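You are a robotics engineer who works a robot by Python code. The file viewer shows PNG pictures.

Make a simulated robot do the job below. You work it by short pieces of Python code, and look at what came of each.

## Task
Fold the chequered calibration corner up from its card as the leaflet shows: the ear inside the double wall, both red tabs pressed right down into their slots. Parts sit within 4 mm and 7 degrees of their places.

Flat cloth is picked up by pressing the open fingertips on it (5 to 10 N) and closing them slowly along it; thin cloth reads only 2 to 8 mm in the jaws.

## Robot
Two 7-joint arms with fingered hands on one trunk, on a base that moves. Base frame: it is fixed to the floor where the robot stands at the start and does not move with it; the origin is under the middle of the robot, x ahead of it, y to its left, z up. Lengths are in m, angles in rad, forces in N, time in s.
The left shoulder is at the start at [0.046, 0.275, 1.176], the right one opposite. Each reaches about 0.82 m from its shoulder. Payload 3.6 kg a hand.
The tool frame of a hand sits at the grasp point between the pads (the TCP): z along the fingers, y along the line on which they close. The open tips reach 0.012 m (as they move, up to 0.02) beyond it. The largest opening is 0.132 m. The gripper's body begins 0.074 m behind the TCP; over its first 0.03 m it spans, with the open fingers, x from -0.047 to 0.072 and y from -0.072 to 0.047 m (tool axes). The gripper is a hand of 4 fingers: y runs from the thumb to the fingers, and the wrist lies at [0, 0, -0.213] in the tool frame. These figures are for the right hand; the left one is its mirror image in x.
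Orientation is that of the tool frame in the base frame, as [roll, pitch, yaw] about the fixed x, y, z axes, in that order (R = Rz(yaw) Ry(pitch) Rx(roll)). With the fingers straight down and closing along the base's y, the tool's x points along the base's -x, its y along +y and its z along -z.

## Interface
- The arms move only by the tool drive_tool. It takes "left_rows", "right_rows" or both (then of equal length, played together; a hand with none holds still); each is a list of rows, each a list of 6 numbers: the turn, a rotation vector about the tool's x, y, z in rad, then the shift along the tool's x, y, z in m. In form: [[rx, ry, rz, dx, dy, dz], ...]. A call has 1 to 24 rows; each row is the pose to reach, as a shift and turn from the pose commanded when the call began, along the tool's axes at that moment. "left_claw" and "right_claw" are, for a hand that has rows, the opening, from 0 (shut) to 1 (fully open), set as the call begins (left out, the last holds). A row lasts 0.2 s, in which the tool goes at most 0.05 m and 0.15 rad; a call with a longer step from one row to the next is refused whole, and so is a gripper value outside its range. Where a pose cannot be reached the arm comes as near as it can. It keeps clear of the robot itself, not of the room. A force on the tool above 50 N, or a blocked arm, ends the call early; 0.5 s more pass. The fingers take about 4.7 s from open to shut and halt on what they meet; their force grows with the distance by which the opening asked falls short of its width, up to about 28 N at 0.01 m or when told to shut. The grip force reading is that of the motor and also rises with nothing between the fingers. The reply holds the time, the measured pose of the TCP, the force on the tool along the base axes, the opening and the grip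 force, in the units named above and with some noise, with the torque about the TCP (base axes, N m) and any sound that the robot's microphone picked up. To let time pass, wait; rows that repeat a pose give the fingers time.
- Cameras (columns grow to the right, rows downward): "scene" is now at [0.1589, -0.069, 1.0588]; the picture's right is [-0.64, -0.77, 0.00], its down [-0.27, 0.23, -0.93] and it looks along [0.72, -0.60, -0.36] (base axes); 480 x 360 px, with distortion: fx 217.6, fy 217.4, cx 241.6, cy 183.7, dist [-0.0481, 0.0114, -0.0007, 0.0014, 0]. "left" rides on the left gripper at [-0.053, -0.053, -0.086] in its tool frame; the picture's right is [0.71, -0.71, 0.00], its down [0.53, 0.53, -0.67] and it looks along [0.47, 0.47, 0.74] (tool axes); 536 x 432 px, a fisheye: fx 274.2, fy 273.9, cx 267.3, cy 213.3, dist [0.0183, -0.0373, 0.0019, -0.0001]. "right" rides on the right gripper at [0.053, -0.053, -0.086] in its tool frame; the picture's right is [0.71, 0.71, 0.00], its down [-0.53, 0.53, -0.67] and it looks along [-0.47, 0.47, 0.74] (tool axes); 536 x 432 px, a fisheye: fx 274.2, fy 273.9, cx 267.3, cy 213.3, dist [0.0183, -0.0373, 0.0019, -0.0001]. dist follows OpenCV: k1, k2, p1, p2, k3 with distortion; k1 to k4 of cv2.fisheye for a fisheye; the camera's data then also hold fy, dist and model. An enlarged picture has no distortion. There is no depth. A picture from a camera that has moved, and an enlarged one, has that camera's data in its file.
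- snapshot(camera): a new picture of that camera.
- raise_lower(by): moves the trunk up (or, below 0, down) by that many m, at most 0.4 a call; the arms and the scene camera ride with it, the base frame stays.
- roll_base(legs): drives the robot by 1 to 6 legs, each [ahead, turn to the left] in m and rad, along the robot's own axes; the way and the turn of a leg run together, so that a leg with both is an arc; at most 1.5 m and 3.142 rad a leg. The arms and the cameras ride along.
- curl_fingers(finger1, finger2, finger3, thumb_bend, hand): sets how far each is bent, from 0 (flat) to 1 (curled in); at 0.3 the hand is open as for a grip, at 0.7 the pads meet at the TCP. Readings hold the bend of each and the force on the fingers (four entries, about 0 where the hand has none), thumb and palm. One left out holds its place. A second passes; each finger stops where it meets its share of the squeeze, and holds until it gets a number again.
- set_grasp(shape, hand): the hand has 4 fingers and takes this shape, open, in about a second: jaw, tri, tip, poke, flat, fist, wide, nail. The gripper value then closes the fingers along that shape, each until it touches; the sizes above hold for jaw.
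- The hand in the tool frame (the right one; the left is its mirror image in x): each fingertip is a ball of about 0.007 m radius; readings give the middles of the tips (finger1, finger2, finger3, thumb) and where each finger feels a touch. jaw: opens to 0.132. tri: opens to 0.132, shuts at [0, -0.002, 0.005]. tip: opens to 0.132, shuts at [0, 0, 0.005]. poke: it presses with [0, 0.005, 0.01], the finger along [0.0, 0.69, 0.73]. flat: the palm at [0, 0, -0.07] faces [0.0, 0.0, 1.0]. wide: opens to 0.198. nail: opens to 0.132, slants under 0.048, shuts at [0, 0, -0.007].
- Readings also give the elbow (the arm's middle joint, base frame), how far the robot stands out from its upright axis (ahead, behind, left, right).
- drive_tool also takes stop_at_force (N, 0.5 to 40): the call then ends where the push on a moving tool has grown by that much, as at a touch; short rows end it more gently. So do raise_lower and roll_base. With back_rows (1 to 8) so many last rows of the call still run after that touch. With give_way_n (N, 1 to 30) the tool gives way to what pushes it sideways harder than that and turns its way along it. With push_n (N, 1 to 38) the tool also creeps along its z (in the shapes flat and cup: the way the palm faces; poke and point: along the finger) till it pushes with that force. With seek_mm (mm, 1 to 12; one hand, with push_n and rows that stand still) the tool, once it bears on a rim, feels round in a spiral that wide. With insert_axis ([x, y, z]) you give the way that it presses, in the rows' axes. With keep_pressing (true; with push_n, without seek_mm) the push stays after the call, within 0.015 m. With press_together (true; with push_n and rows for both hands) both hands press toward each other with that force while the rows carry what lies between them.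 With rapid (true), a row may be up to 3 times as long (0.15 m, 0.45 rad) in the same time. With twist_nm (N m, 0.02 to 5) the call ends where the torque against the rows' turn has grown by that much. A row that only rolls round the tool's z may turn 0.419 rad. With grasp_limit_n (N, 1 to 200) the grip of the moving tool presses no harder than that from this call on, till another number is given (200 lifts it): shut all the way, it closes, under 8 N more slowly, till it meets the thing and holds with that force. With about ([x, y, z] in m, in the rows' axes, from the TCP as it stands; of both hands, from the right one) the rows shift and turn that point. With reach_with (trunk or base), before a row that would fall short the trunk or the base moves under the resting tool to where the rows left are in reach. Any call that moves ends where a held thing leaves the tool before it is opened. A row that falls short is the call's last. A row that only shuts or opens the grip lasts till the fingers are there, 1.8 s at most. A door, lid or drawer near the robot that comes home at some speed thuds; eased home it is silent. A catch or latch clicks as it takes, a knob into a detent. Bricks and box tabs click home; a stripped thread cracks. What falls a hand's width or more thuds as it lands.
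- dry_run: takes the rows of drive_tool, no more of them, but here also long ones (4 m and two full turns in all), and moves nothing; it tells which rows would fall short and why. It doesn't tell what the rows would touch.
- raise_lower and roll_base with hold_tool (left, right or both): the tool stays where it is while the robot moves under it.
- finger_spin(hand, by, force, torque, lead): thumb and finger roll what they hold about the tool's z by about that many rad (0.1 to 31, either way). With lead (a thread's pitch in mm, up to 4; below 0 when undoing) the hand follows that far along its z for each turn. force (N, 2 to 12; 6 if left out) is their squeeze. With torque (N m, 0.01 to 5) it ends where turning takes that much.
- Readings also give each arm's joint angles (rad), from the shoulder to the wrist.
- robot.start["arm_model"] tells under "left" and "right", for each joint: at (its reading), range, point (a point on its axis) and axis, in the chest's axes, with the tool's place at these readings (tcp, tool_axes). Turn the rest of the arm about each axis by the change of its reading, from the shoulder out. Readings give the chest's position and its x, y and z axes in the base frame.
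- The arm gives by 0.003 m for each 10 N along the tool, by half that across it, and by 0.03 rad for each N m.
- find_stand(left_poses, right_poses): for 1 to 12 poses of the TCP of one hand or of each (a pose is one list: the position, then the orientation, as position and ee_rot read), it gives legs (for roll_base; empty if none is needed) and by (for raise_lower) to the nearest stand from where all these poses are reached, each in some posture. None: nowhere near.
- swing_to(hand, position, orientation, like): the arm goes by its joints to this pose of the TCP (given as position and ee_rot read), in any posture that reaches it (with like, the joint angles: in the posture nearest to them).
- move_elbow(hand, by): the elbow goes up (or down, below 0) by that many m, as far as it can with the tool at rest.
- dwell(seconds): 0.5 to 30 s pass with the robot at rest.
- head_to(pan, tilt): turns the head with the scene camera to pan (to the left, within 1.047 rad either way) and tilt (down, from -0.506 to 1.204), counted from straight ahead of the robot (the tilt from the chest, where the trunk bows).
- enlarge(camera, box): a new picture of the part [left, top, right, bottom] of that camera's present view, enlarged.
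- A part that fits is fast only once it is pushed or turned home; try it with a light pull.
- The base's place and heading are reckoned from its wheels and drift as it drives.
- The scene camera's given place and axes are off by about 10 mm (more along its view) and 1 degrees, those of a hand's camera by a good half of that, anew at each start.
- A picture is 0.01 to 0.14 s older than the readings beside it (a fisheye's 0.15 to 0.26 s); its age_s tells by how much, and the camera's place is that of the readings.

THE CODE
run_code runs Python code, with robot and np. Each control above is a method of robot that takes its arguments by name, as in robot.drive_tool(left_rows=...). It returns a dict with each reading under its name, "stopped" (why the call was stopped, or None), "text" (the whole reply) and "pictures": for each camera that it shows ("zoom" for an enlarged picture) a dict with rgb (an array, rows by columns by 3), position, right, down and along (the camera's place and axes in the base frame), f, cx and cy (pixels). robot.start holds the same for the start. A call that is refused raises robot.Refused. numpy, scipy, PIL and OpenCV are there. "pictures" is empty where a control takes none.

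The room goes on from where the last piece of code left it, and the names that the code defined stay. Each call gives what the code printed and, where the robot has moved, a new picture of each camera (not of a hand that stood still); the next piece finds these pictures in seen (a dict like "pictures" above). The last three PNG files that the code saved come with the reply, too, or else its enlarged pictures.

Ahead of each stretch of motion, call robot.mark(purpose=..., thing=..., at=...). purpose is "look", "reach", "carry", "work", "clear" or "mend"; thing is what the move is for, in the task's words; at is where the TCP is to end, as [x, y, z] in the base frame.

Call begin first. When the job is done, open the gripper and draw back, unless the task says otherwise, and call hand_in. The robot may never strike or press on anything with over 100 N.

Request:
begin()

```text
The code runs in /workdir/runs/start0.
t: 0.0
left_position: [0.453, 0.0189, 1.1263]
left_ee_rot: [3.142, 0.0, -3.141]
left_force: [0.5, -0.2, -0.1]
left_moment: [0.01, 0.01, -0.01]
left_width: 0.1317
left_finger_force: 0.0
left_shape: jaw
left_bend: [0.3, 0.3, 0.3, 0.3]
left_finger forces: [0.0, 0.1, 0.1, 0.0, 0.1, 0.0]
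left_fingertips: [[-0.0734, 0.0003, 0.0056], [-0.0002, 0.0726, 0.0051], [0.0727, 0.0006, 0.0048], [0.0004, -0.0732, 0.0045]]
left_joint angles: [1.897, 0.51, -1.225, 1.33, -1.258, 1.742, -0.309]
left_elbow: [0.34, 0.2808, 1.2825]
right_position: [0.4265, -0.3939, 1.0552]
right_ee_rot: [-3.141, -0.001, 3.141]
right_force: [0.8, -0.7, 0.1]
right_moment: [-0.02, 0.05, -0.03]
right_width: 0.1319
right_finger_force: 0.0
right_shape: jaw
right_bend: [0.3, 0.3, 0.3, 0.3]
right_finger forces: [0.1, 0.0, 0.1, 0.0, 0.0, 0.0]
right_fingertips: [[0.0717, -0.0006, 0.0044], [-0.0003, 0.072, 0.0051], [-0.0721, 0.0003, 0.0051], [-0.0008, -0.0729, 0.0053]]
right_joint angles: [1.08, 1.381, -0.656, 1.831, -1.449, 1.871, 2.286]
right_elbow: [0.1975, -0.554, 1.1789]
trunk travel left (down, up): [-0.427, 0.249]
robot x, y, heading: [-0.0012, -0.0025, -0.001]
stands out: [0.534, 0.25, 0.354, 0.621]
chest position: [0.0064, -0.0008, 1.1499]
chest axes: [[0.9996, 0.0, -0.0288], [0.0, 1.0, 0.0], [0.0288, -0.0001, 0.9996]]
head pan, tilt: [-0.7, 0.363]
at 0 s; pictures: scene, right, left
```

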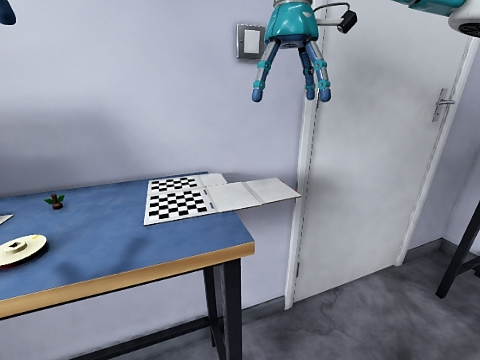

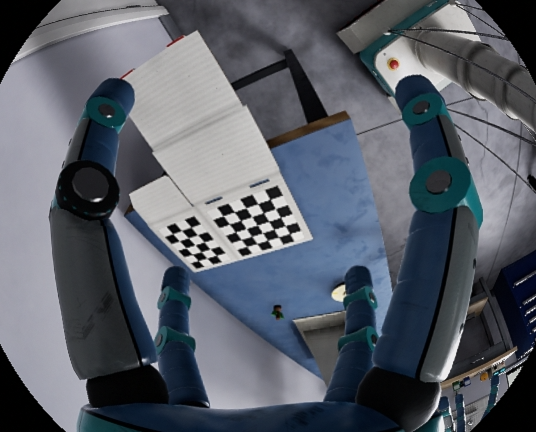

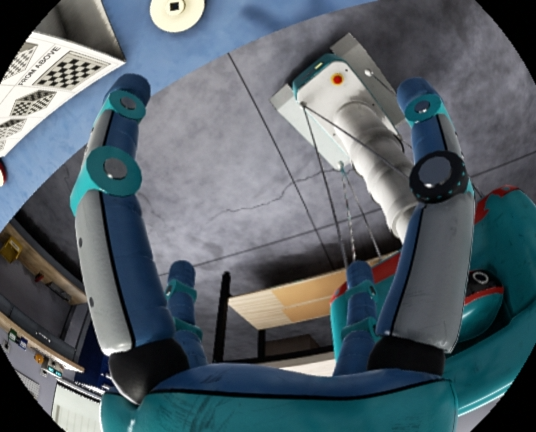

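```python
import json
print({k:v for k,v in robot.start.items() if k not in('pictures','text')})
for c,p in robot.start['pictures'].items(): print(c,{k:v for k,v in p.items() if k!='rgb'})
r=robot.enlarge(camera='scene',box=[130,140,310,275]); print(r['text'])
r=robot.enlarge(camera='right',box=[100,20,340,290]); print(r['text'])
r=robot.enlarge(camera='left',box=[0,0,180,180]); print(r['text'])
```

```text
{'stopped': None, 't': 0.0, 'left_position': [0.453, 0.0189, 1.1263], 'left_ee_rot': [3.142, 0.0, -3.141], 'left_force': [0.5, -0.2, -0.1], 'left_moment': [0.01, 0.01, -0.01], 'left_width': 0.1317, 'left_finger_force': 0.0, 'left_shape': 'jaw', 'left_bend': [0.3, 0.3, 0.3, 0.3], 'left_finger forces': [0.0, 0.1, 0.1, 0.0, 0.1, 0.0], 'left_fingertips': [[-0.0734, 0.0003, 0.0056], [-0.0002, 0.0726, 0.0051], [0.0727, 0.0006, 0.0048], [0.0004, -0.0732, 0.0045]], 'left_joint angles': [1.897, 0.51, -1.225, 1.33, -1.258, 1.742, -0.309], 'left_elbow': [0.34, 0.2808, 1.2825], 'right_position': [0.4265, -0.3939, 1.0552], 'right_ee_rot': [-3.141, -0.001, 3.141], 'right_force': [0.8, -0.7, 0.1], 'right_moment': [-0.02, 0.05, -0.03], 'right_width': 0.1319, 'right_finger_force': 0.0, 'right_shape': 'jaw', 'right_bend': [0.3, 0.3, 0.3, 0.3], 'right_finger forces': [0.1, 0.0, 0.1, 0.0, 0.0, 0.0], 'right_fingertips': [[0.0717, -0.0006, 0.0044], [-0.0003, 0.072, 0.0051], [-0.0721, 0.0003, 0.0051], [-0.0008, -0.0729, 0.0053]], 'right_joint angles': [1.08, 1.381, -0.656, 1.831, -1.449, 1.871, 2.286], 'right_elbow': [0.1975, -0.554, 1.1789], 'trunk travel left (down, up)': [-0.427, 0.249], 'robot x, y, heading': [-0.0012, -0.0025, -0.001], 'stands out': [0.534, 0.25, 0.354, 0.621], 'chest position': [0.0064, -0.0008, 1.1499], 'chest axes': [[0.9996, 0.0, -0.0288], [0.0, 1.0, 0.0], [0.0288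, -0.0001, 0.9996]], 'head pan, tilt': [-0.7, 0.363], 'arm_model': {'left': {'at': [1.89647, 0.50946, -1.22487, 1.33029, -1.25856, 1.74097, -0.30927], 'range': [[-1.15192, 2.96706], [-0.40143, 2.56563], [-2.56563, 2.56563], [0.03491, 2.51327], [-2.86234, 2.86234], [-2.00713, 2.00713], [-3.00197, 3.00197]], 'point': [[0.0189, 0.2146, 0.0015], [0.0379, 0.2748, 0.0268], [0.1246, 0.2848, 0.0607], [0.3292, 0.279, 0.1423], [0.3821, 0.2024, 0.1683], [0.4399, 0.0186, 0.2032], [0.4415, 0.0186, 0.1482]], 'axis': [[0.0003, -0.9554, -0.2955], [-0.3208, -0.2799, 0.9048], [-0.9264, -0.1062, -0.3613], [0.3687, -0.0601, -0.9276], [-0.2953, 0.9387, -0.1782], [0.9521, 0.3047, 0.0274], [-0.0289, 0.0001, 0.9996]], 'slides': [False, False, False, False, False, False, False], 'tcp': [0.4461, 0.0186, -0.0096], 'tool_axes': [[-0.9996, -0.0004, -0.0289], [-0.0004, 1.0, -0.0002], [0.0289, -0.0001, -0.9996]]}, 'right': {'at': [1.07984, 1.37986, -0.65659, 1.83068, -1.44845, 1.87134, 2.28568], 'range': [[-1.15192, 2.96706], [-0.40143, 2.56563], [-2.56563, 2.56563], [0.03491, 2.51327], [-2.86234, 2.86234], [-2.00713, 2.00713], [-3.00197, 3.00197]], 'point': [[0.0189, -0.2145, 0.0015], [0.0366, -0.2794, 0.0117], [0.0755, -0.3644, 0.0162], [0.191, -0.5509, 0.0368], [0.2748, -0.5158, 0.0699], [0.4143, -0.3932, 0.1319], [0.4159, -0.3932, 0.0769]], 'axis': [[-0.0003, -0.9553, 0.2956], [-0.4707, -0.2607, -0.8429], [0.4157, -0.9082, 0.0487], [-0.3291, -0.1002, 0.939], [0.7126, 0.6261, 0.3166], [-0.6552, 0.7552, -0.019], [0.0288, -0.0001, -0.9996]], 'slides': [False, False, False, False, False, False, False], 'tcp': [0.4205, -0.3932, -0.0809], 'tool_axes': [[-0.9996, 0.0001, -0.0288], [0.0001, 1.0, -0.0001], [0.0288, -0.0001, -0.9996]]}}}
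scene {'position': array([ 0.1589, -0.069 ,  1.0588]), 'right': array([-6.435e-01, -7.654e-01,  6.000e-04]), 'down': array([-0.2724,  0.2284, -0.9347]), 'along': array([ 0.7153, -0.6016, -0.3555]), 'f': 217.6, 'cx': 241.6, 'cy': 183.7, 'fy': 217.4, 'dist': array([-0.0481,  0.0114, -0.0007,  0.0014,  0.    ]), 'model': 'radial', 'age_s': 0.127}
right {'position': array([ 0.373 , -0.4455,  1.1404]), 'right': array([-0.7073,  0.7069,  0.0012]), 'down': array([0.5257, 0.525 , 0.6693]), 'along': array([ 0.4725,  0.4741, -0.7429]), 'f': 274.2, 'cx': 267.3, 'cy': 213.3, 'fy': 273.9, 'dist': array([ 0.0183, -0.0373,  0.0019, -0.0001]), 'model': 'fisheye', 'age_s': 0.185}
left {'position': array([ 0.5053, -0.0346,  1.2102]), 'right': array([-7.067e-01, -7.075e-01,  4.000e-04]), 'down': array([-0.5254,  0.5253,  0.6694]), 'along': array([-0.4738,  0.4729, -0.7429]), 'f': 274.2, 'cx': 267.3, 'cy': 213.3, 'fy': 273.9, 'dist': array([ 0.0183, -0.0373,  0.0019, -0.0001]), 'model': 'fisheye', 'age_s': 0.182}
2.60 times; it has an f, cx and cy of its own
1.42 times; it has an f, cx and cy of its own
0.97 times; it has an f, cx and cy of its own
at 0 s; pictures: 002_zoom.png, 003_zoom.png, 004_zoom.png
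```

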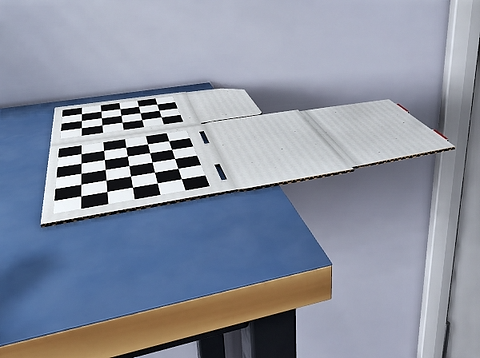

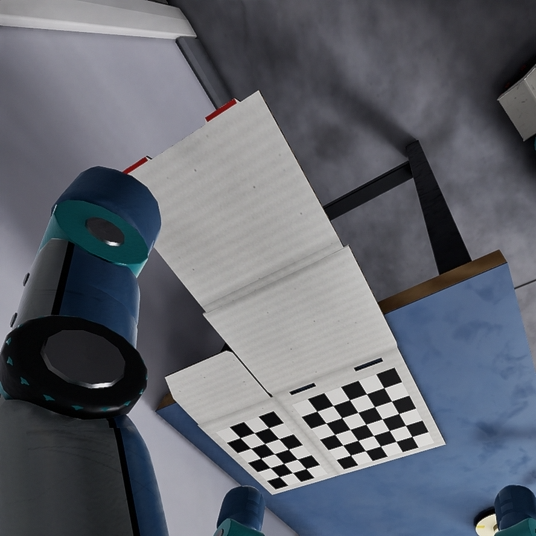

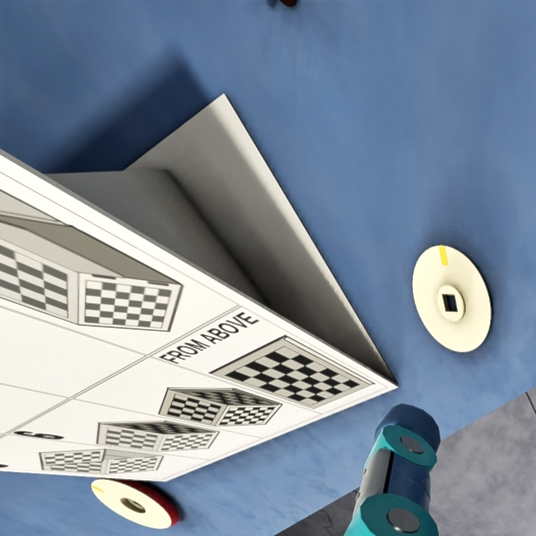

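```python
robot.mark(purpose='look',thing='leaflet',at=[0.453,0.019,1.126])
r=robot.head_to(pan=0.25,tilt=0.45); print(r['text'])
```

```text
t: 1.6
left_position: [0.4528, 0.0191, 1.1265]
left_ee_rot: [3.142, -0.001, -3.141]
left_force: [0.6, 0.9, -0.8]
left_moment: [0.0, -0.01, -0.06]
left_width: 0.1317
left_finger_force: 0.1
left_shape: jaw
left_bend: [0.3, 0.3, 0.3, 0.3]
left_finger forces: [0.0, 0.1, 0.1, 0.0, 0.0, 0.0]
left_fingertips: [[-0.0734, 0.0003, 0.0056], [-0.0002, 0.0726, 0.0051], [0.0727, 0.0006, 0.0048], [0.0004, -0.0732, 0.0045]]
left_joint angles: [1.897, 0.51, -1.225, 1.33, -1.258, 1.742, -0.309]
left_elbow: [0.34, 0.2808, 1.2825]
right_position: [0.4264, -0.3936, 1.0554]
right_ee_rot: [-3.141, -0.001, 3.141]
right_force: [1.0, -0.4, 1.1]
right_moment: [-0.04, 0.03, 0.0]
right_width: 0.1319
right_finger_force: 0.0
right_shape: jaw
right_bend: [0.3, 0.3, 0.3, 0.3]
right_finger forces: [0.0, 0.0, 0.0, 0.1, 0.0, 0.0]
right_fingertips: [[0.0717, -0.0006, 0.0044], [-0.0003, 0.072, 0.0051], [-0.0721, 0.0003, 0.0051], [-0.0008, -0.0729, 0.0053]]
right_joint angles: [1.08, 1.379, -0.656, 1.831, -1.447, 1.873, 2.286]
right_elbow: [0.1975, -0.554, 1.1789]
trunk travel left (down, up): [-0.427, 0.249]
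robot x, y, heading: [-0.0012, -0.0025, -0.001]
stands out: [0.534, 0.25, 0.354, 0.621]
chest position: [0.0064, -0.0008, 1.1499]
chest axes: [[0.9996, 0.0, -0.0288], [0.0, 1.0, 0.0001], [0.0288, -0.0001, 0.9996]]
head pan, tilt: [0.25, 0.452]
at 2 s; pictures: scene
```

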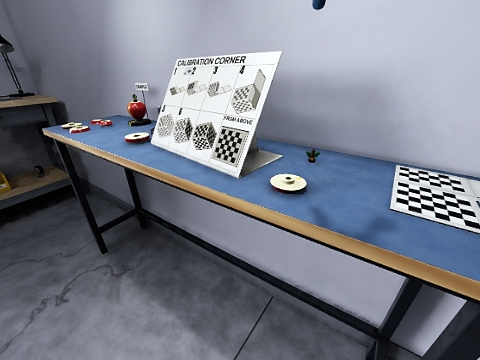

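```python
from PIL import Image
import cv2
S1=seen['scene']
print({k:v for k,v in S1.items() if k!='rgb'})
r=robot.enlarge(camera='scene',box=[140,45,300,185]); Z1=r['pictures']['zoom']
Image.fromarray(Z1['rgb']).resize((Z1['rgb'].shape[1]*2,Z1['rgb'].shape[0]*2),Image.LANCZOS).save('a.png')
r=robot.enlarge(camera='scene',box=[160,60,230,115]); Z2=r['pictures']['zoom']; print(r['text'])
Image.fromarray(Z2['rgb']).resize((Z2['rgb'].shape[1]*2,Z2['rgb'].shape[0]*2),Image.LANCZOS).save('b.png')
r=robot.enlarge(camera='scene',box=[205,60,280,120]); Z3=r['pictures']['zoom']
Image.fromarray(Z3['rgb']).resize((Z3['rgb'].shape[1]*2,Z3['rgb'].shape[0]*2),Image.LANCZOS).save('c.png')
```

```text
{'position': array([0.1791, 0.0261, 1.0494]), 'right': array([ 2.472e-01, -9.690e-01, -3.000e-04]), 'down': array([-0.4233, -0.1078, -0.8995]), 'along': array([ 0.8716,  0.2225, -0.4368]), 'f': 217.6, 'cx': 241.6, 'cy': 183.7, 'fy': 217.4, 'dist': array([-0.0481,  0.0114, -0.0007,  0.0014,  0.    ]), 'model': 'radial', 'age_s': 0.131}
6.25 times; it has an f, cx and cy of its own
at 2 s; pictures: a.png, b.png, c.png
```

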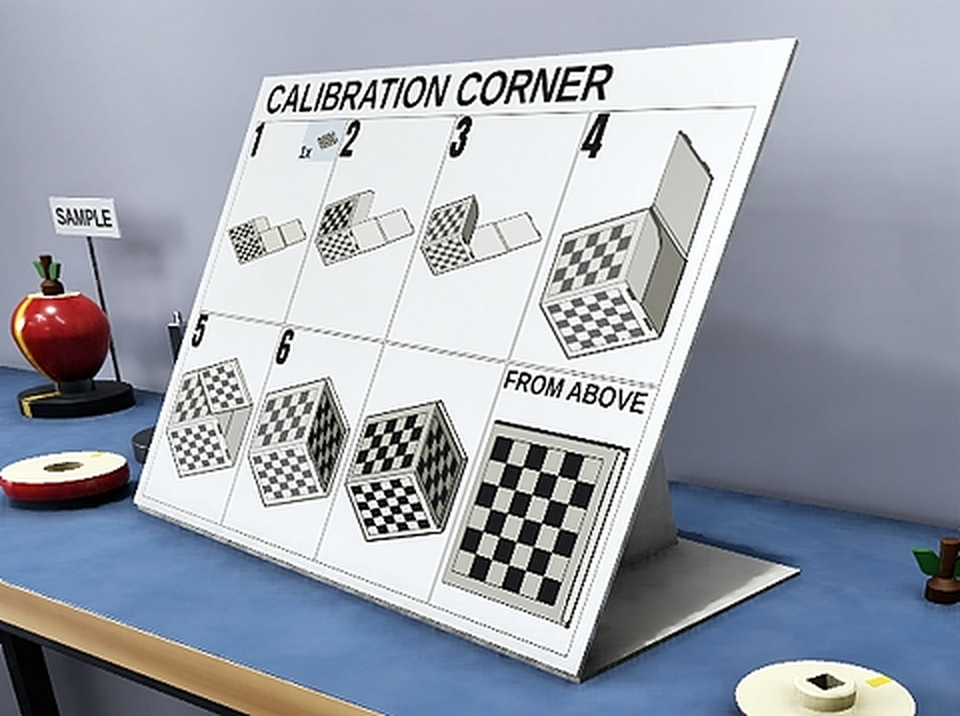

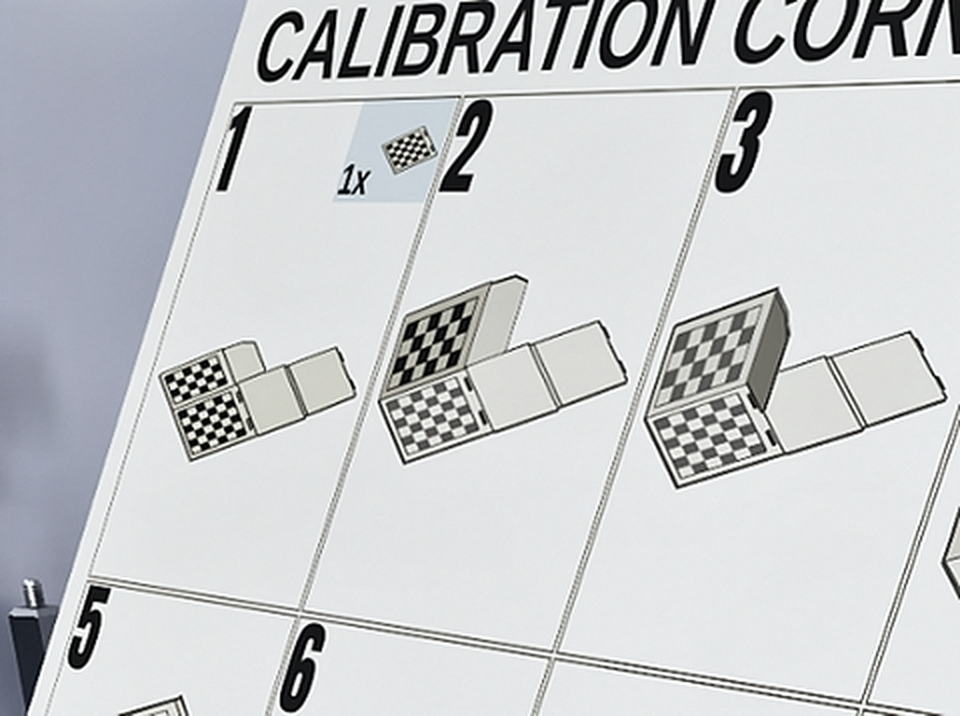

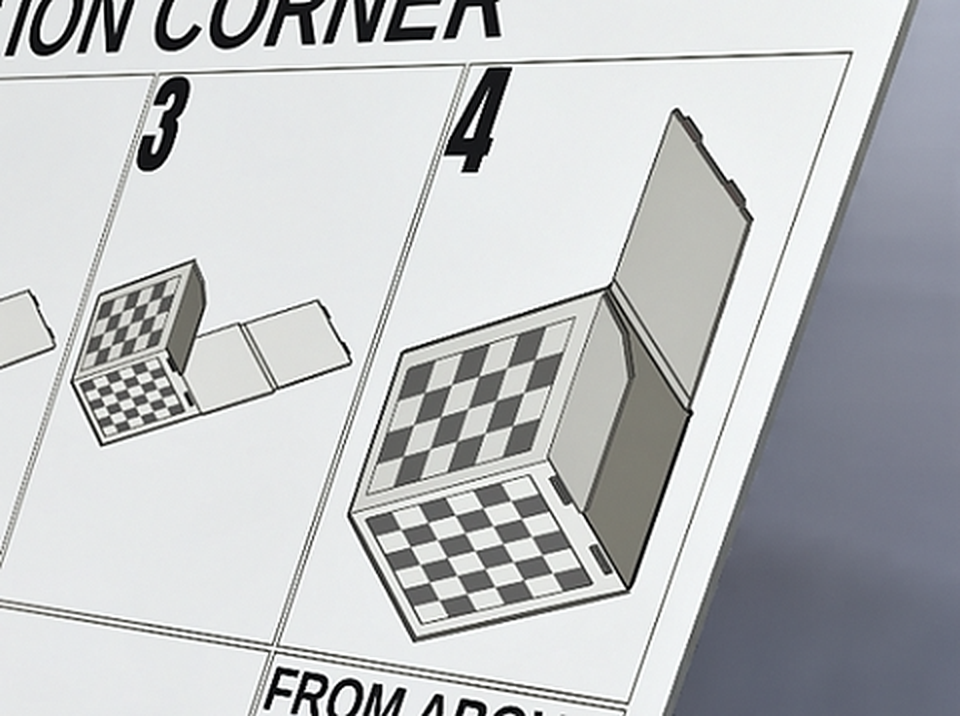

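```python
def zoom(cam,box,name,s=2):
    r=robot.enlarge(camera=cam,box=box); Z=r['pictures']['zoom']
    Image.fromarray(Z['rgb']).resize((Z['rgb'].shape[1]*s,Z['rgb'].shape[0]*s),Image.LANCZOS).save(name)
    return Z
Z4=zoom('scene',[148,100,205,152],'a.png')
Z5=zoom('scene',[185,108,262,170],'b.png')
Z6=zoom('scene',[370,150,480,240],'c.png')
```

```text
at 2 s; pictures: a.png, b.png, c.png
```

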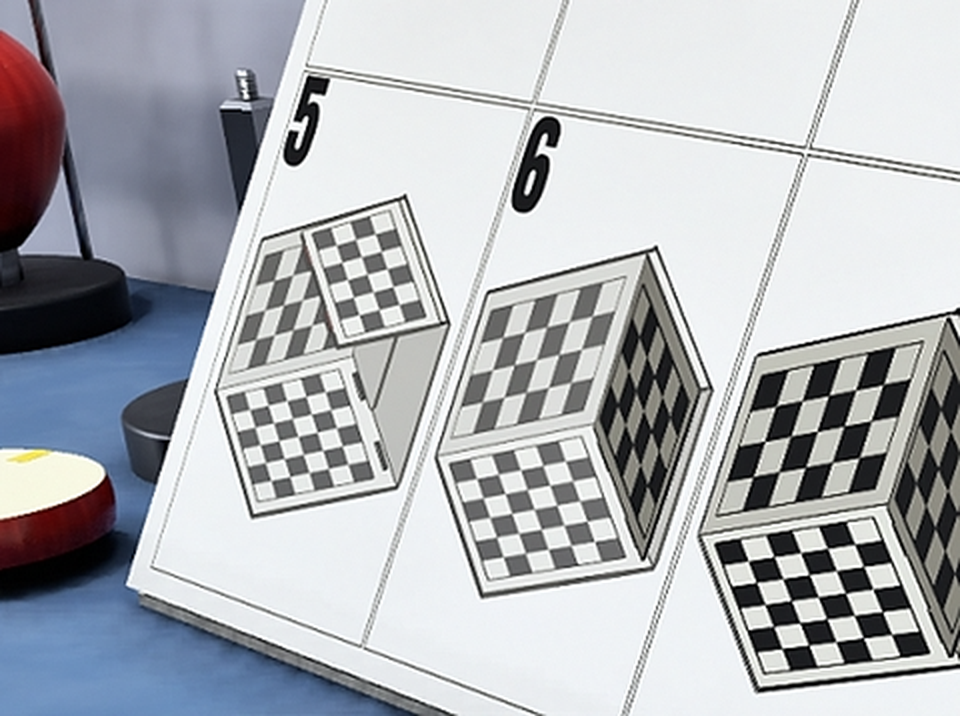

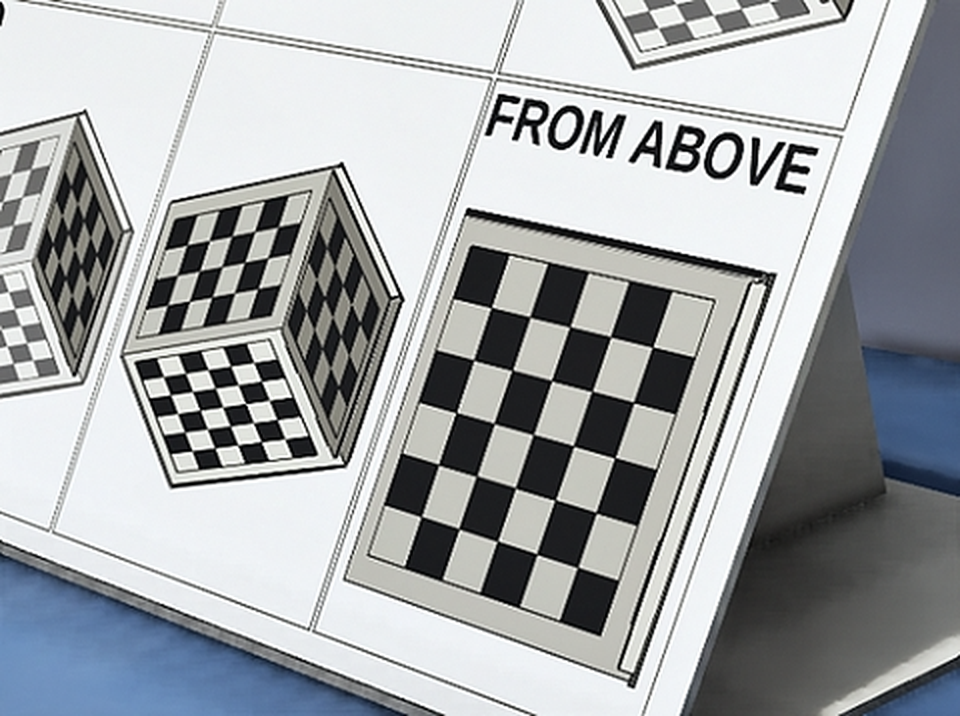

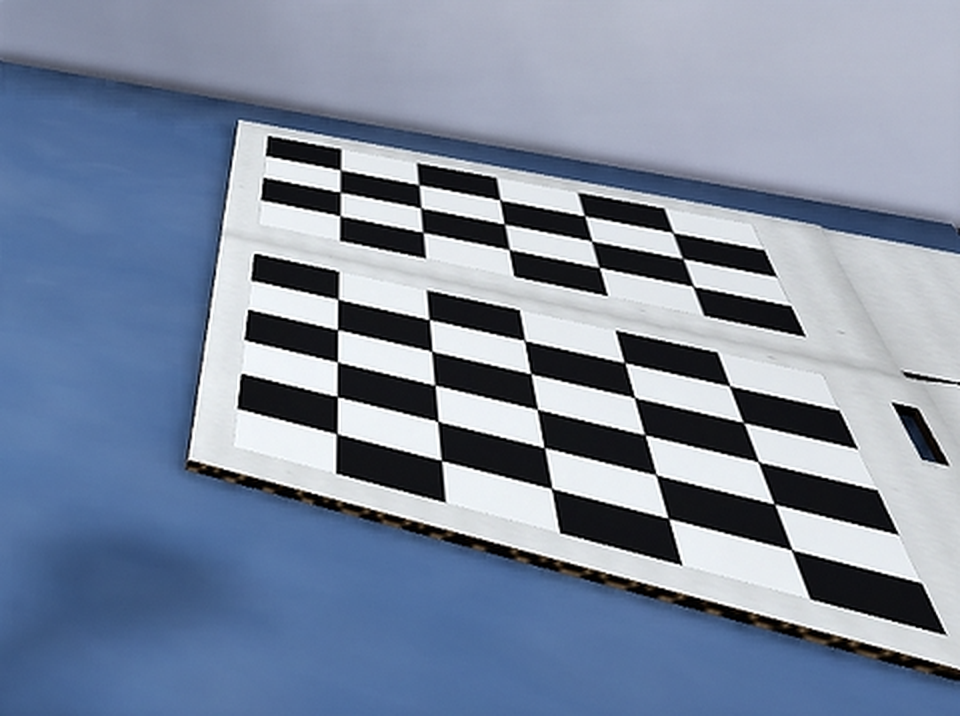

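```python
def cam_ray(c,u,v):
    f=c['f']; fy=c.get('fy',f) or f
    K=np.array([[f,0,c['cx']],[0,fy,c['cy']],[0,0,1.]])
    m=c.get('model'); p=np.array([[[u,v]]],float)
    if m=='fisheye': x,y=cv2.fisheye.undistortPoints(p,K,np.array(c['dist'],float))[0,0]
    elif m=='radial': x,y=cv2.undistortPoints(p,K,np.array(c['dist'],float))[0,0]
    else: x,y=(u-c['cx'])/f,(v-c['cy'])/fy
    d=np.array(c['right'])*x+np.array(c['down'])*y+np.array(c['along'])
    return np.array(c['position']),d/np.linalg.norm(d)
def proj(c,P):
    P=np.atleast_2d(np.array(P,float))-np.array(c['position'])
    Q=np.stack([P@np.array(c['right']),P@np.array(c['down']),P@np.array(c['along'])],1)
    f=c['f']; fy=c.get('fy',f) or f
    K=np.array([[f,0,c['cx']],[0,fy,c['cy']],[0,0,1.]]); m=c.get('model')
    if m=='fisheye':
        r=np.hypot(Q[:,0],Q[:,1]); th=np.arctan2(r,Q[:,2]); k=c['dist']
        td=th*(1+k[0]*th**2+k[1]*th**4+k[2]*th**6+k[3]*th**8)
        return np.stack([f*td*Q[:,0]/np.maximum(r,1e-9)+c['cx'],fy*td*Q[:,1]/np.maximum(r,1e-9)+c['cy']],1)
    d=np.array(c['dist'],float) if m=='radial' else np.zeros(5)
    return cv2.projectPoints(Q,np.zeros(3),np.zeros(3),K,d)[0][:,0]
def on_z(c,u,v,z):
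    o,d=cam_ray(c,u,v); return o+d*(z-o[2])/d[2]
def tri(rays):
    A=np.zeros((3,3));b=np.zeros(3)
    for o,d in rays:
        M=np.eye(3)-np.outer(d,d);A+=M;b+=M@o
    p=np.linalg.solve(A,b)
    return p,[np.linalg.norm(np.cross(p-o,d)) for o,d in rays]
np.set_printoptions(precision=4,suppress=True,linewidth=150)
R1=zoom('right',[120,160,320,280],'a.png')
R2=zoom('right',[110,20,290,190],'b.png')
R3=zoom('right',[120,160,230,250],'c.png')
for Z in (R1,R2,R3,Z6): print({k:v for k,v in Z.items() if k!='rgb'},Z['rgb'].shape)
import os; print(os.listdir('.'))
```

```text
{'position': array([ 0.373 , -0.4452,  1.1406]), 'right': array([-0.7074,  0.7068,  0.0018]), 'down': array([0.5262, 0.5249, 0.6689]), 'along': array([ 0.4718,  0.4742, -0.7433]), 'f': 664.9, 'cx': 404.2, 'cy': 248.7, 'age_s': 0.189} (536, 536, 3)
{'position': array([ 0.373 , -0.4452,  1.1406]), 'right': array([-0.7074,  0.7068,  0.0018]), 'down': array([0.5262, 0.5249, 0.6689]), 'along': array([ 0.4718,  0.4742, -0.7433]), 'f': 575.9, 'cx': 476.7, 'cy': 585.1, 'age_s': 0.189} (536, 536, 3)
{'position': array([ 0.373 , -0.4452,  1.1406]), 'right': array([-0.7074,  0.7068,  0.0018]), 'down': array([0.5262, 0.5249, 0.6689]), 'along': array([ 0.4718,  0.4742, -0.7433]), 'f': 1150.0, 'cx': 693.0, 'cy': 307.5, 'age_s': 0.189} (536, 536, 3)
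{'position': array([0.1791, 0.0261, 1.0494]), 'right': array([ 0.2472, -0.969 , -0.0003]), 'down': array([-0.4233, -0.1078, -0.8995]), 'along': array([ 0.8716,  0.2225, -0.4368]), 'f': 830.1, 'cx': -482.0, 'cy': 133.3, 'age_s': 0.131} (358, 480, 3)
['now.json', '.link', '.new', 'a.png', '.mark', 'c.png', '.shown', 'printed.txt', 'pics', 'b.png']
at 2 s; pictures: a.png, b.png, c.png
```

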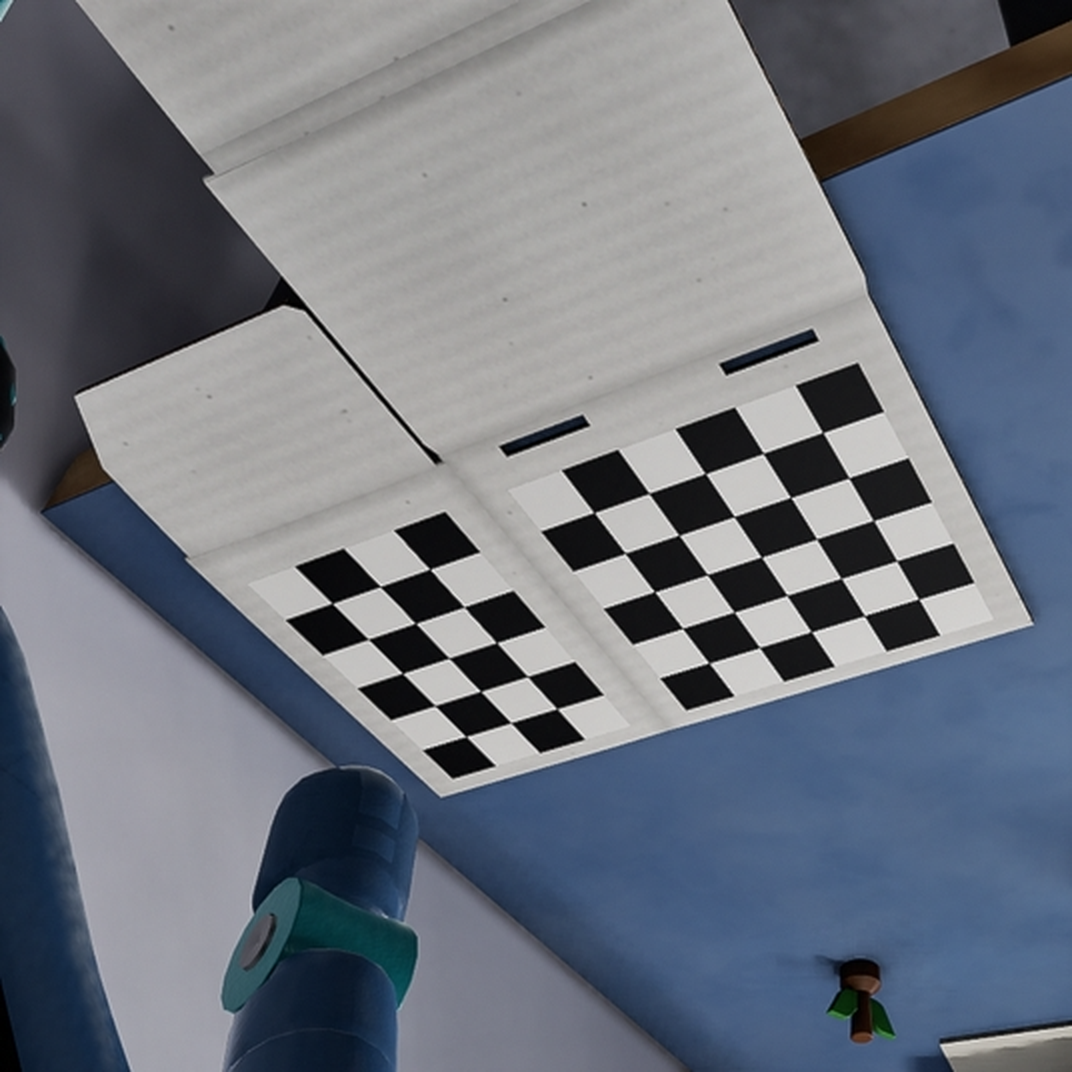

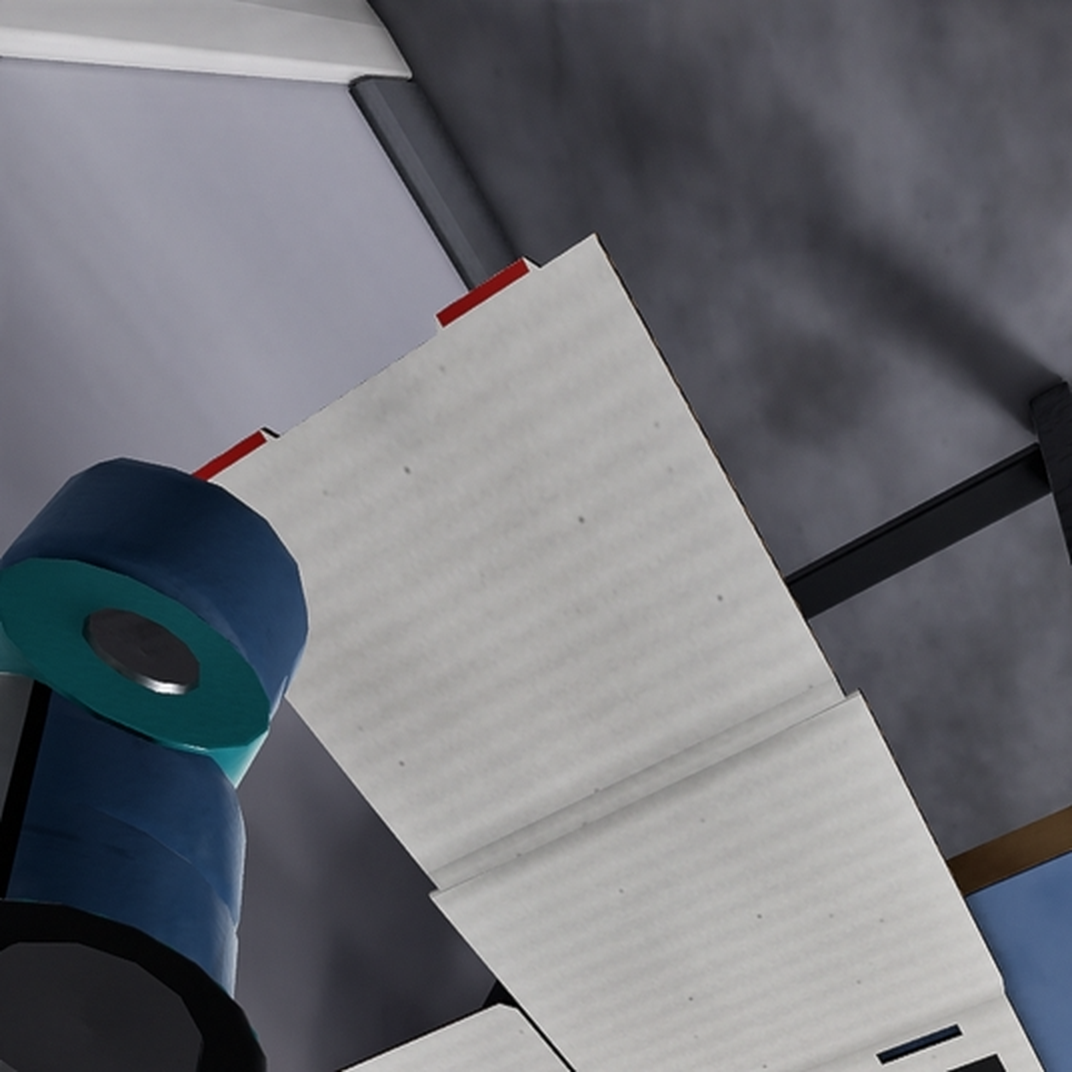

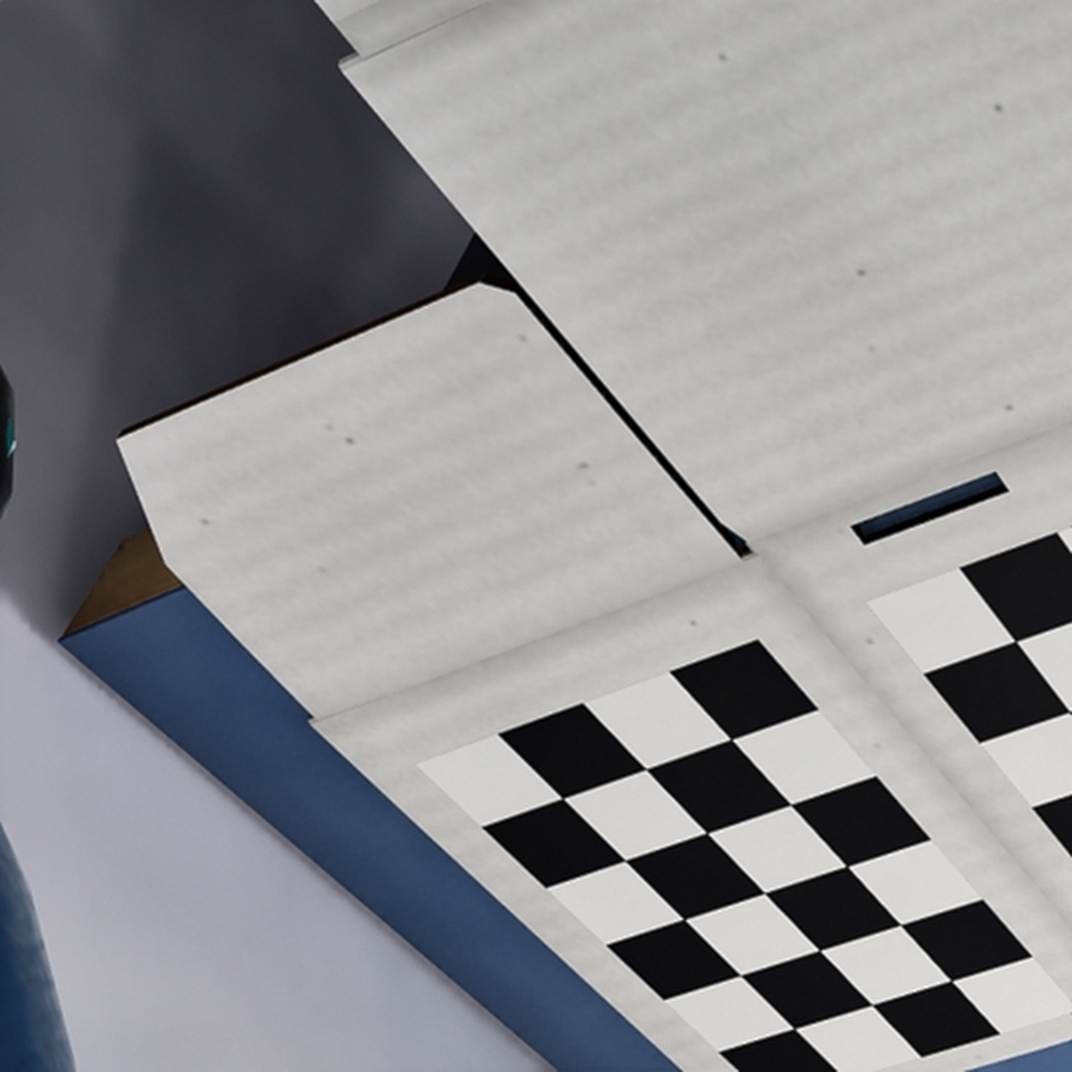

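```python
def px(u,v,s=2): return ((u+0.5)/s-0.5,(v+0.5)/s-0.5)
def grid_refine(Z,quad,nx,ny,s=2):
    # quad: outer corners (0,0),(nx,0),(nx,ny),(0,ny) in displayed px
    H=cv2.getPerspectiveTransform(np.float32([[0,0],[nx,0],[nx,ny],[0,ny]]),np.float32([px(*q,s) for q in quad]))
    g=np.float32([[i,j] for i in range(1,nx) for j in range(1,ny)])
    p=cv2.perspectiveTransform(g[None],H)[0]
    gray=cv2.cvtColor(Z['rgb'],cv2.COLOR_RGB2GRAY)
    q=cv2.cornerSubPix(gray,p.reshape(-1,1,2).copy(),(4,4),(-1,-1),(3,50,0.001))[:,0]
    return g,q,np.abs(q-p).max()
# i: left->right (toward slots), j: near->far
g,qa,e=grid_refine(Z6,[(235,447),(946,634),(823,374),(254,253)],6,6);print(e)
g,qb,e=grid_refine(R1,[(992,617),(859,363),(509,489),(686,711)],6,6);print(e)
P=[];E=[]
for a,b in zip(qa,qb):
    p,e=tri([cam_ray(Z6,*a),cam_ray(R1,*b)]);P.append(p);E.append(e[0])
P=np.array(P);print(P[[0,4,12,20,24]],np.mean(E))
A=np.c_[g,np.ones(len(g))];co=np.linalg.lstsq(A,P,rcond=None)[0];print(co,np.linalg.norm(co[:2],axis=1))
g2,qa2,e=grid_refine(Z6,[(259,224),(805,336),(754,222),(268,136)],6,4);print(e)
g2,qb2,e=grid_refine(R1,[(628,727),(446,512),(249,582),(453,779)],6,4);print(e)
P2=np.array([tri([cam_ray(Z6,*a),cam_ray(R1,*b)])[0] for a,b in zip(qa2,qb2)])
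co2=np.linalg.lstsq(np.c_[g2,np.ones(len(g2))],P2,rcond=None)[0];print(co2,np.linalg.norm(co2[:2],axis=1))
print(os.listdir('pics'))
```

```text
0.6645355
1.3663025
[[ 0.5762 -0.1903  0.8391]
 [ 0.649  -0.218   0.8408]
 [ 0.5988 -0.2411  0.8399]
 [ 0.5485 -0.2641  0.8389]
 [ 0.6211 -0.2917  0.8408]] 0.005831285896960802
[[-0.007  -0.0184 -0.    ]
 [ 0.0182 -0.0069  0.0004]
 [ 0.5652 -0.1651  0.8386]] [0.0197 0.0194]
1.6581573
1.1543579
[[-0.007  -0.0183  0.    ]
 [ 0.018  -0.0068  0.0004]
 [ 0.695  -0.2148  0.8416]] [0.0196 0.0193]
['011_zoom.png', '001_scene.png', '001_right.png', '007_zoom.json', '012_zoom.json', '004_zoom.png', '013_zoom.json', '008_zoom.png', '000_scene.png', '003_zoom.json', '000_left.json', '006_scene.png', '001_right.json', '000_left.png', '015_zoom.json', '006_left.json', '002_zoom.json', '000_scene.json', '012_zoom.png', '011_zoom.json', '007_zoom.png', '010_zoom.json', '014_zoom.json', '008_zoom.json', '009_zoom.png', '006_left.png', '000_right.png', '014_zoom.png', '001_left.png', '006_scene.json', '001_left.json', '006_right.json', '004_zoom.json', '010_zoom.png', '013_zoom.png', '006_right.png', '003_zoom.png', '009_zoom.json', '002_zoom.png', '015_zoom.png', '001_scene.json', '000_right.json']
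at 2 s; pictures: none, as the robot has not moved
```

```python
ZT=0.840
Pb=np.array([on_z(R1,*b,ZT) for b in qb]);cb=np.linalg.lstsq(A,Pb,rcond=None)[0];print(cb,np.linalg.norm(cb[:2],axis=1),np.degrees(np.arctan2(cb[1,1],cb[1,0])),np.degrees(np.arctan2(cb[0,1],cb[0,0])))
Pa=np.array([on_z(Z6,*b,ZT) for b in qa]);ca=np.linalg.lstsq(A,Pa,rcond=None)[0];print(ca,np.linalg.norm(ca[:2],axis=1),np.degrees(np.arctan2(ca[1,1],ca[1,0])),np.degrees(np.arctan2(ca[0,1],ca[0,0])))
th=np.radians(-20.8);V=np.array([np.cos(th),np.sin(th),0]);U=np.array([np.sin(th),-np.cos(th),0]);W=np.array([0,0,1.])
O=on_z(R3,*px(752,553),ZT);print(O)
def cf(p): p=np.array(p)-O; return np.array([p@U,p@V,p@W])*1000
for n,Z,uv in [('base near left',R1,(1033,624)),('base near right',R1,(868,290)),('A far left',R1,(442,797)),('A far right',R3,(309,720)),('ear a',R3,(163,562)),('ear b',R3,(117,439)),('ear c',R3,(479,281)),('ear d',R3,(516,292)),('ear e',R3,(743,558)),('slot1',R3,(851,527)),('slot1',R3,(865,545)),('slot1',R3,(1009,491)),('slot1',R3,(996,472)),('slot2',R1,(719,364)),('slot2',R1,(726,376)),('slot2',R1,(818,341)),('slot2',R1,(812,329)),('B far',R1,(204,179)),('table far right',R3,(60,638)),('table edge',R1,(822,181)),('table edge',R1,(1071,77)),('table far',R1,(685,1065)),('B near',R2,(860,690)),('C near end',R2,(596,233)),('tab',R2,(523,258)),('tab',R2,(436,316))]:
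    print(n,cf(on_z(Z,*px(*uv),ZT)))
def load(n):
    c=json.load(open('pics/%s.json'%n)); c['rgb']=np.array(Image.open('pics/%s.png'%n).convert('RGB')); return c
Z0=load('002_zoom');print({k:v for k,v in Z0.items() if k!='rgb'})
Image.fromarray(Z0['rgb']).resize((1440,Z0['rgb'].shape[0]*3),Image.LANCZOS).save('a.png')
```

```text
[[-0.0068 -0.018   0.    ]
 [ 0.018  -0.0068 -0.    ]
 [ 0.5587 -0.1718  0.84  ]] [0.0192 0.0192] -20.766500466078828 -110.55292370874466
[[-0.0075 -0.0185  0.    ]
 [ 0.0202 -0.0079 -0.    ]
 [ 0.5727 -0.1646  0.84  ]] [0.02   0.0216] -21.396129139915335 -112.14470393118701
[ 0.6305 -0.3407  0.84  ]
base near left [-140.0026 -138.1569    0.    ]
base near right [   3.6655 -138.2096    0.    ]
A far left [-140.2791   96.8901    0.    ]
A far right [-0.2771 97.0987  0.    ]
ear a [39.9054 93.4776  0.    ]
ear b [63.4063 80.8293  0.    ]
ear c [63.8313  6.588   0.    ]
ear d [59.8233  2.6576  0.    ]
ear e [-0.3087  2.0608  0.    ]
slot1 [ -2.0547 -18.6698   0.    ]
slot1 [ -6.4334 -18.6444   0.    ]
slot1 [ -6.2747 -47.1246   0.    ]
slot1 [ -1.8688 -47.2197   0.    ]
slot2 [ -1.7696 -91.0235   0.    ]
slot2 [ -6.293 -90.942   0.   ]
slot2 [  -5.9767 -119.3512    0.    ]
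slot2 [  -1.6632 -119.4725    0.    ]
B far [102.0512   0.5997   0.    ]
table far right [ 33.8014 123.1026   0.    ]
table edge [  38.1555 -140.0145    0.    ]
table edge [  38.9151 -204.7861    0.    ]
table far [-376.1055  116.531     0.    ]
B near [ 102.5212 -139.043     0.    ]
C near end [ 205.0124 -131.8522    0.    ]
tab [ 207.8461 -115.8343    0.    ]
tab [207.5801 -93.035    0.    ]
{'position': [0.1589, -0.069, 1.0588], 'right': [-0.6435, -0.7654, 0.0006], 'down': [-0.2724, 0.2284, -0.9347], 'along': [0.7153, -0.6016, -0.3555], 'f': 565.8, 'cx': 298.5, 'cy': 115.2, 'age_s': 0.127}
at 2 s; pictures: a.png
```

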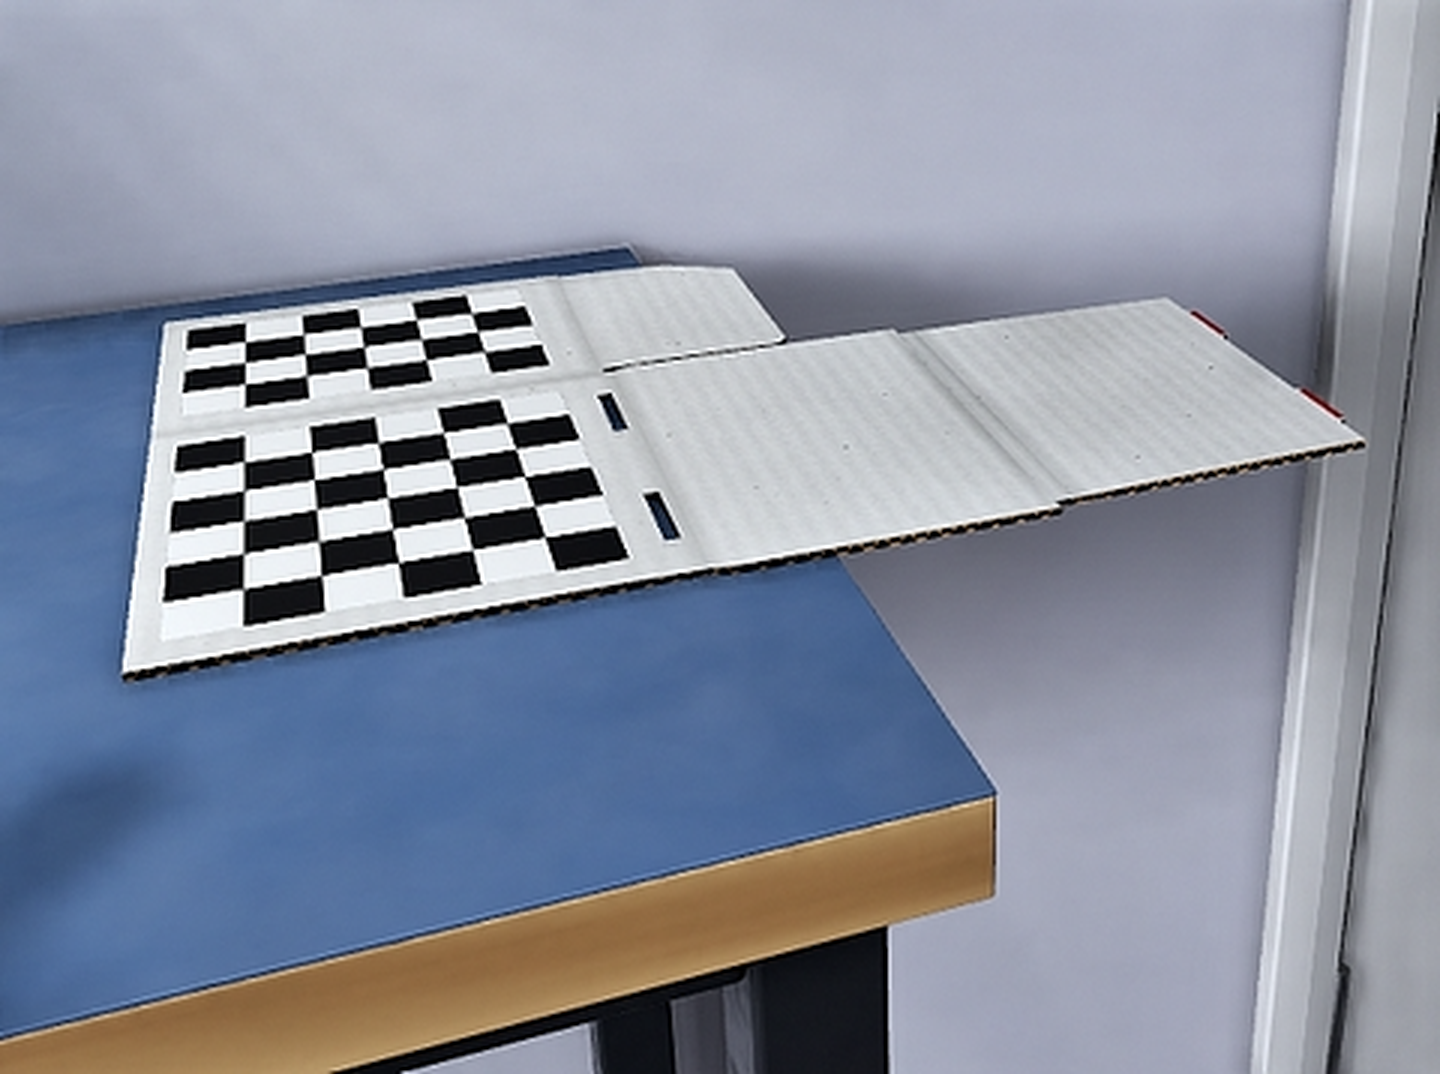

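```python
for uv in [(412,78),(515,258)]: print('skirt floor',cf(on_z(R2,*px(*uv),0)))
for uv in [(350,90),(470,288)]: print('skirt top',cf(on_z(R2,*px(*uv),0.09)))
for uv in [(997,793),(5,1035),(632,246),(850,560)]: print('table',cf(on_z(Z0,*px(*uv,3),0.837)))
for uv in [(122,671),(163,322),(610,372),(706,563)]: print('card',cf(on_z(Z0,*px(*uv,3),0.84)))
L0=robot.start['pictures']['left'];R0=robot.start['pictures']['right'];S0=robot.start['pictures']['scene']
print('estop',tri([cam_ray(L0,337,79),cam_ray(R0,394,64)]))
print('plate',tri([cam_ray(L0,348,33),cam_ray(R0,337,33)]))
print(on_z(L0,272,96,0.05),on_z(L0,348,33,0.05))
Image.fromarray(S0['rgb'][0:120,230:390]).resize((1280,960),Image.BICUBIC).save('a.png')
zoom('left',[250,20,450,240],'b.png')
Image.fromarray(R0['rgb']).resize((1072,864),Image.BICUBIC).save('c.png')
```

```text
skirt floor [ 374.971   137.2991 -840.    ]
skirt floor [ 262.659   135.0174 -840.    ]
skirt top [ 372.6418  152.0201 -750.    ]
skirt top [ 256.4158  149.0567 -750.    ]
table [  36.5337 -251.6195   -3.    ]
table [-157.3757 -259.8435   -3.    ]
table [ 37.7634 167.2533  -3.    ]
table [  39.0771 -139.1577   -3.    ]
card [-145.7474 -140.7396    0.    ]
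card [-149.0848  121.0323    0.    ]
card [ 0.6894 15.0033  0.    ]
card [  -0.0726 -133.3318    0.    ]
estop (array([ 0.1655, -0.0468,  0.2372]), [np.float64(1.673140187890043e-05), np.float64(1.6731401878902802e-05)])
plate (array([ 0.2352, -0.2153,  0.0718]), [np.float64(0.0017580996083340437), np.float64(0.00175809960833413)])
[0.2314 0.2098 0.05  ] [ 0.2283 -0.2183  0.05  ]
at 2 s; pictures: a.png, b.png, c.png
```

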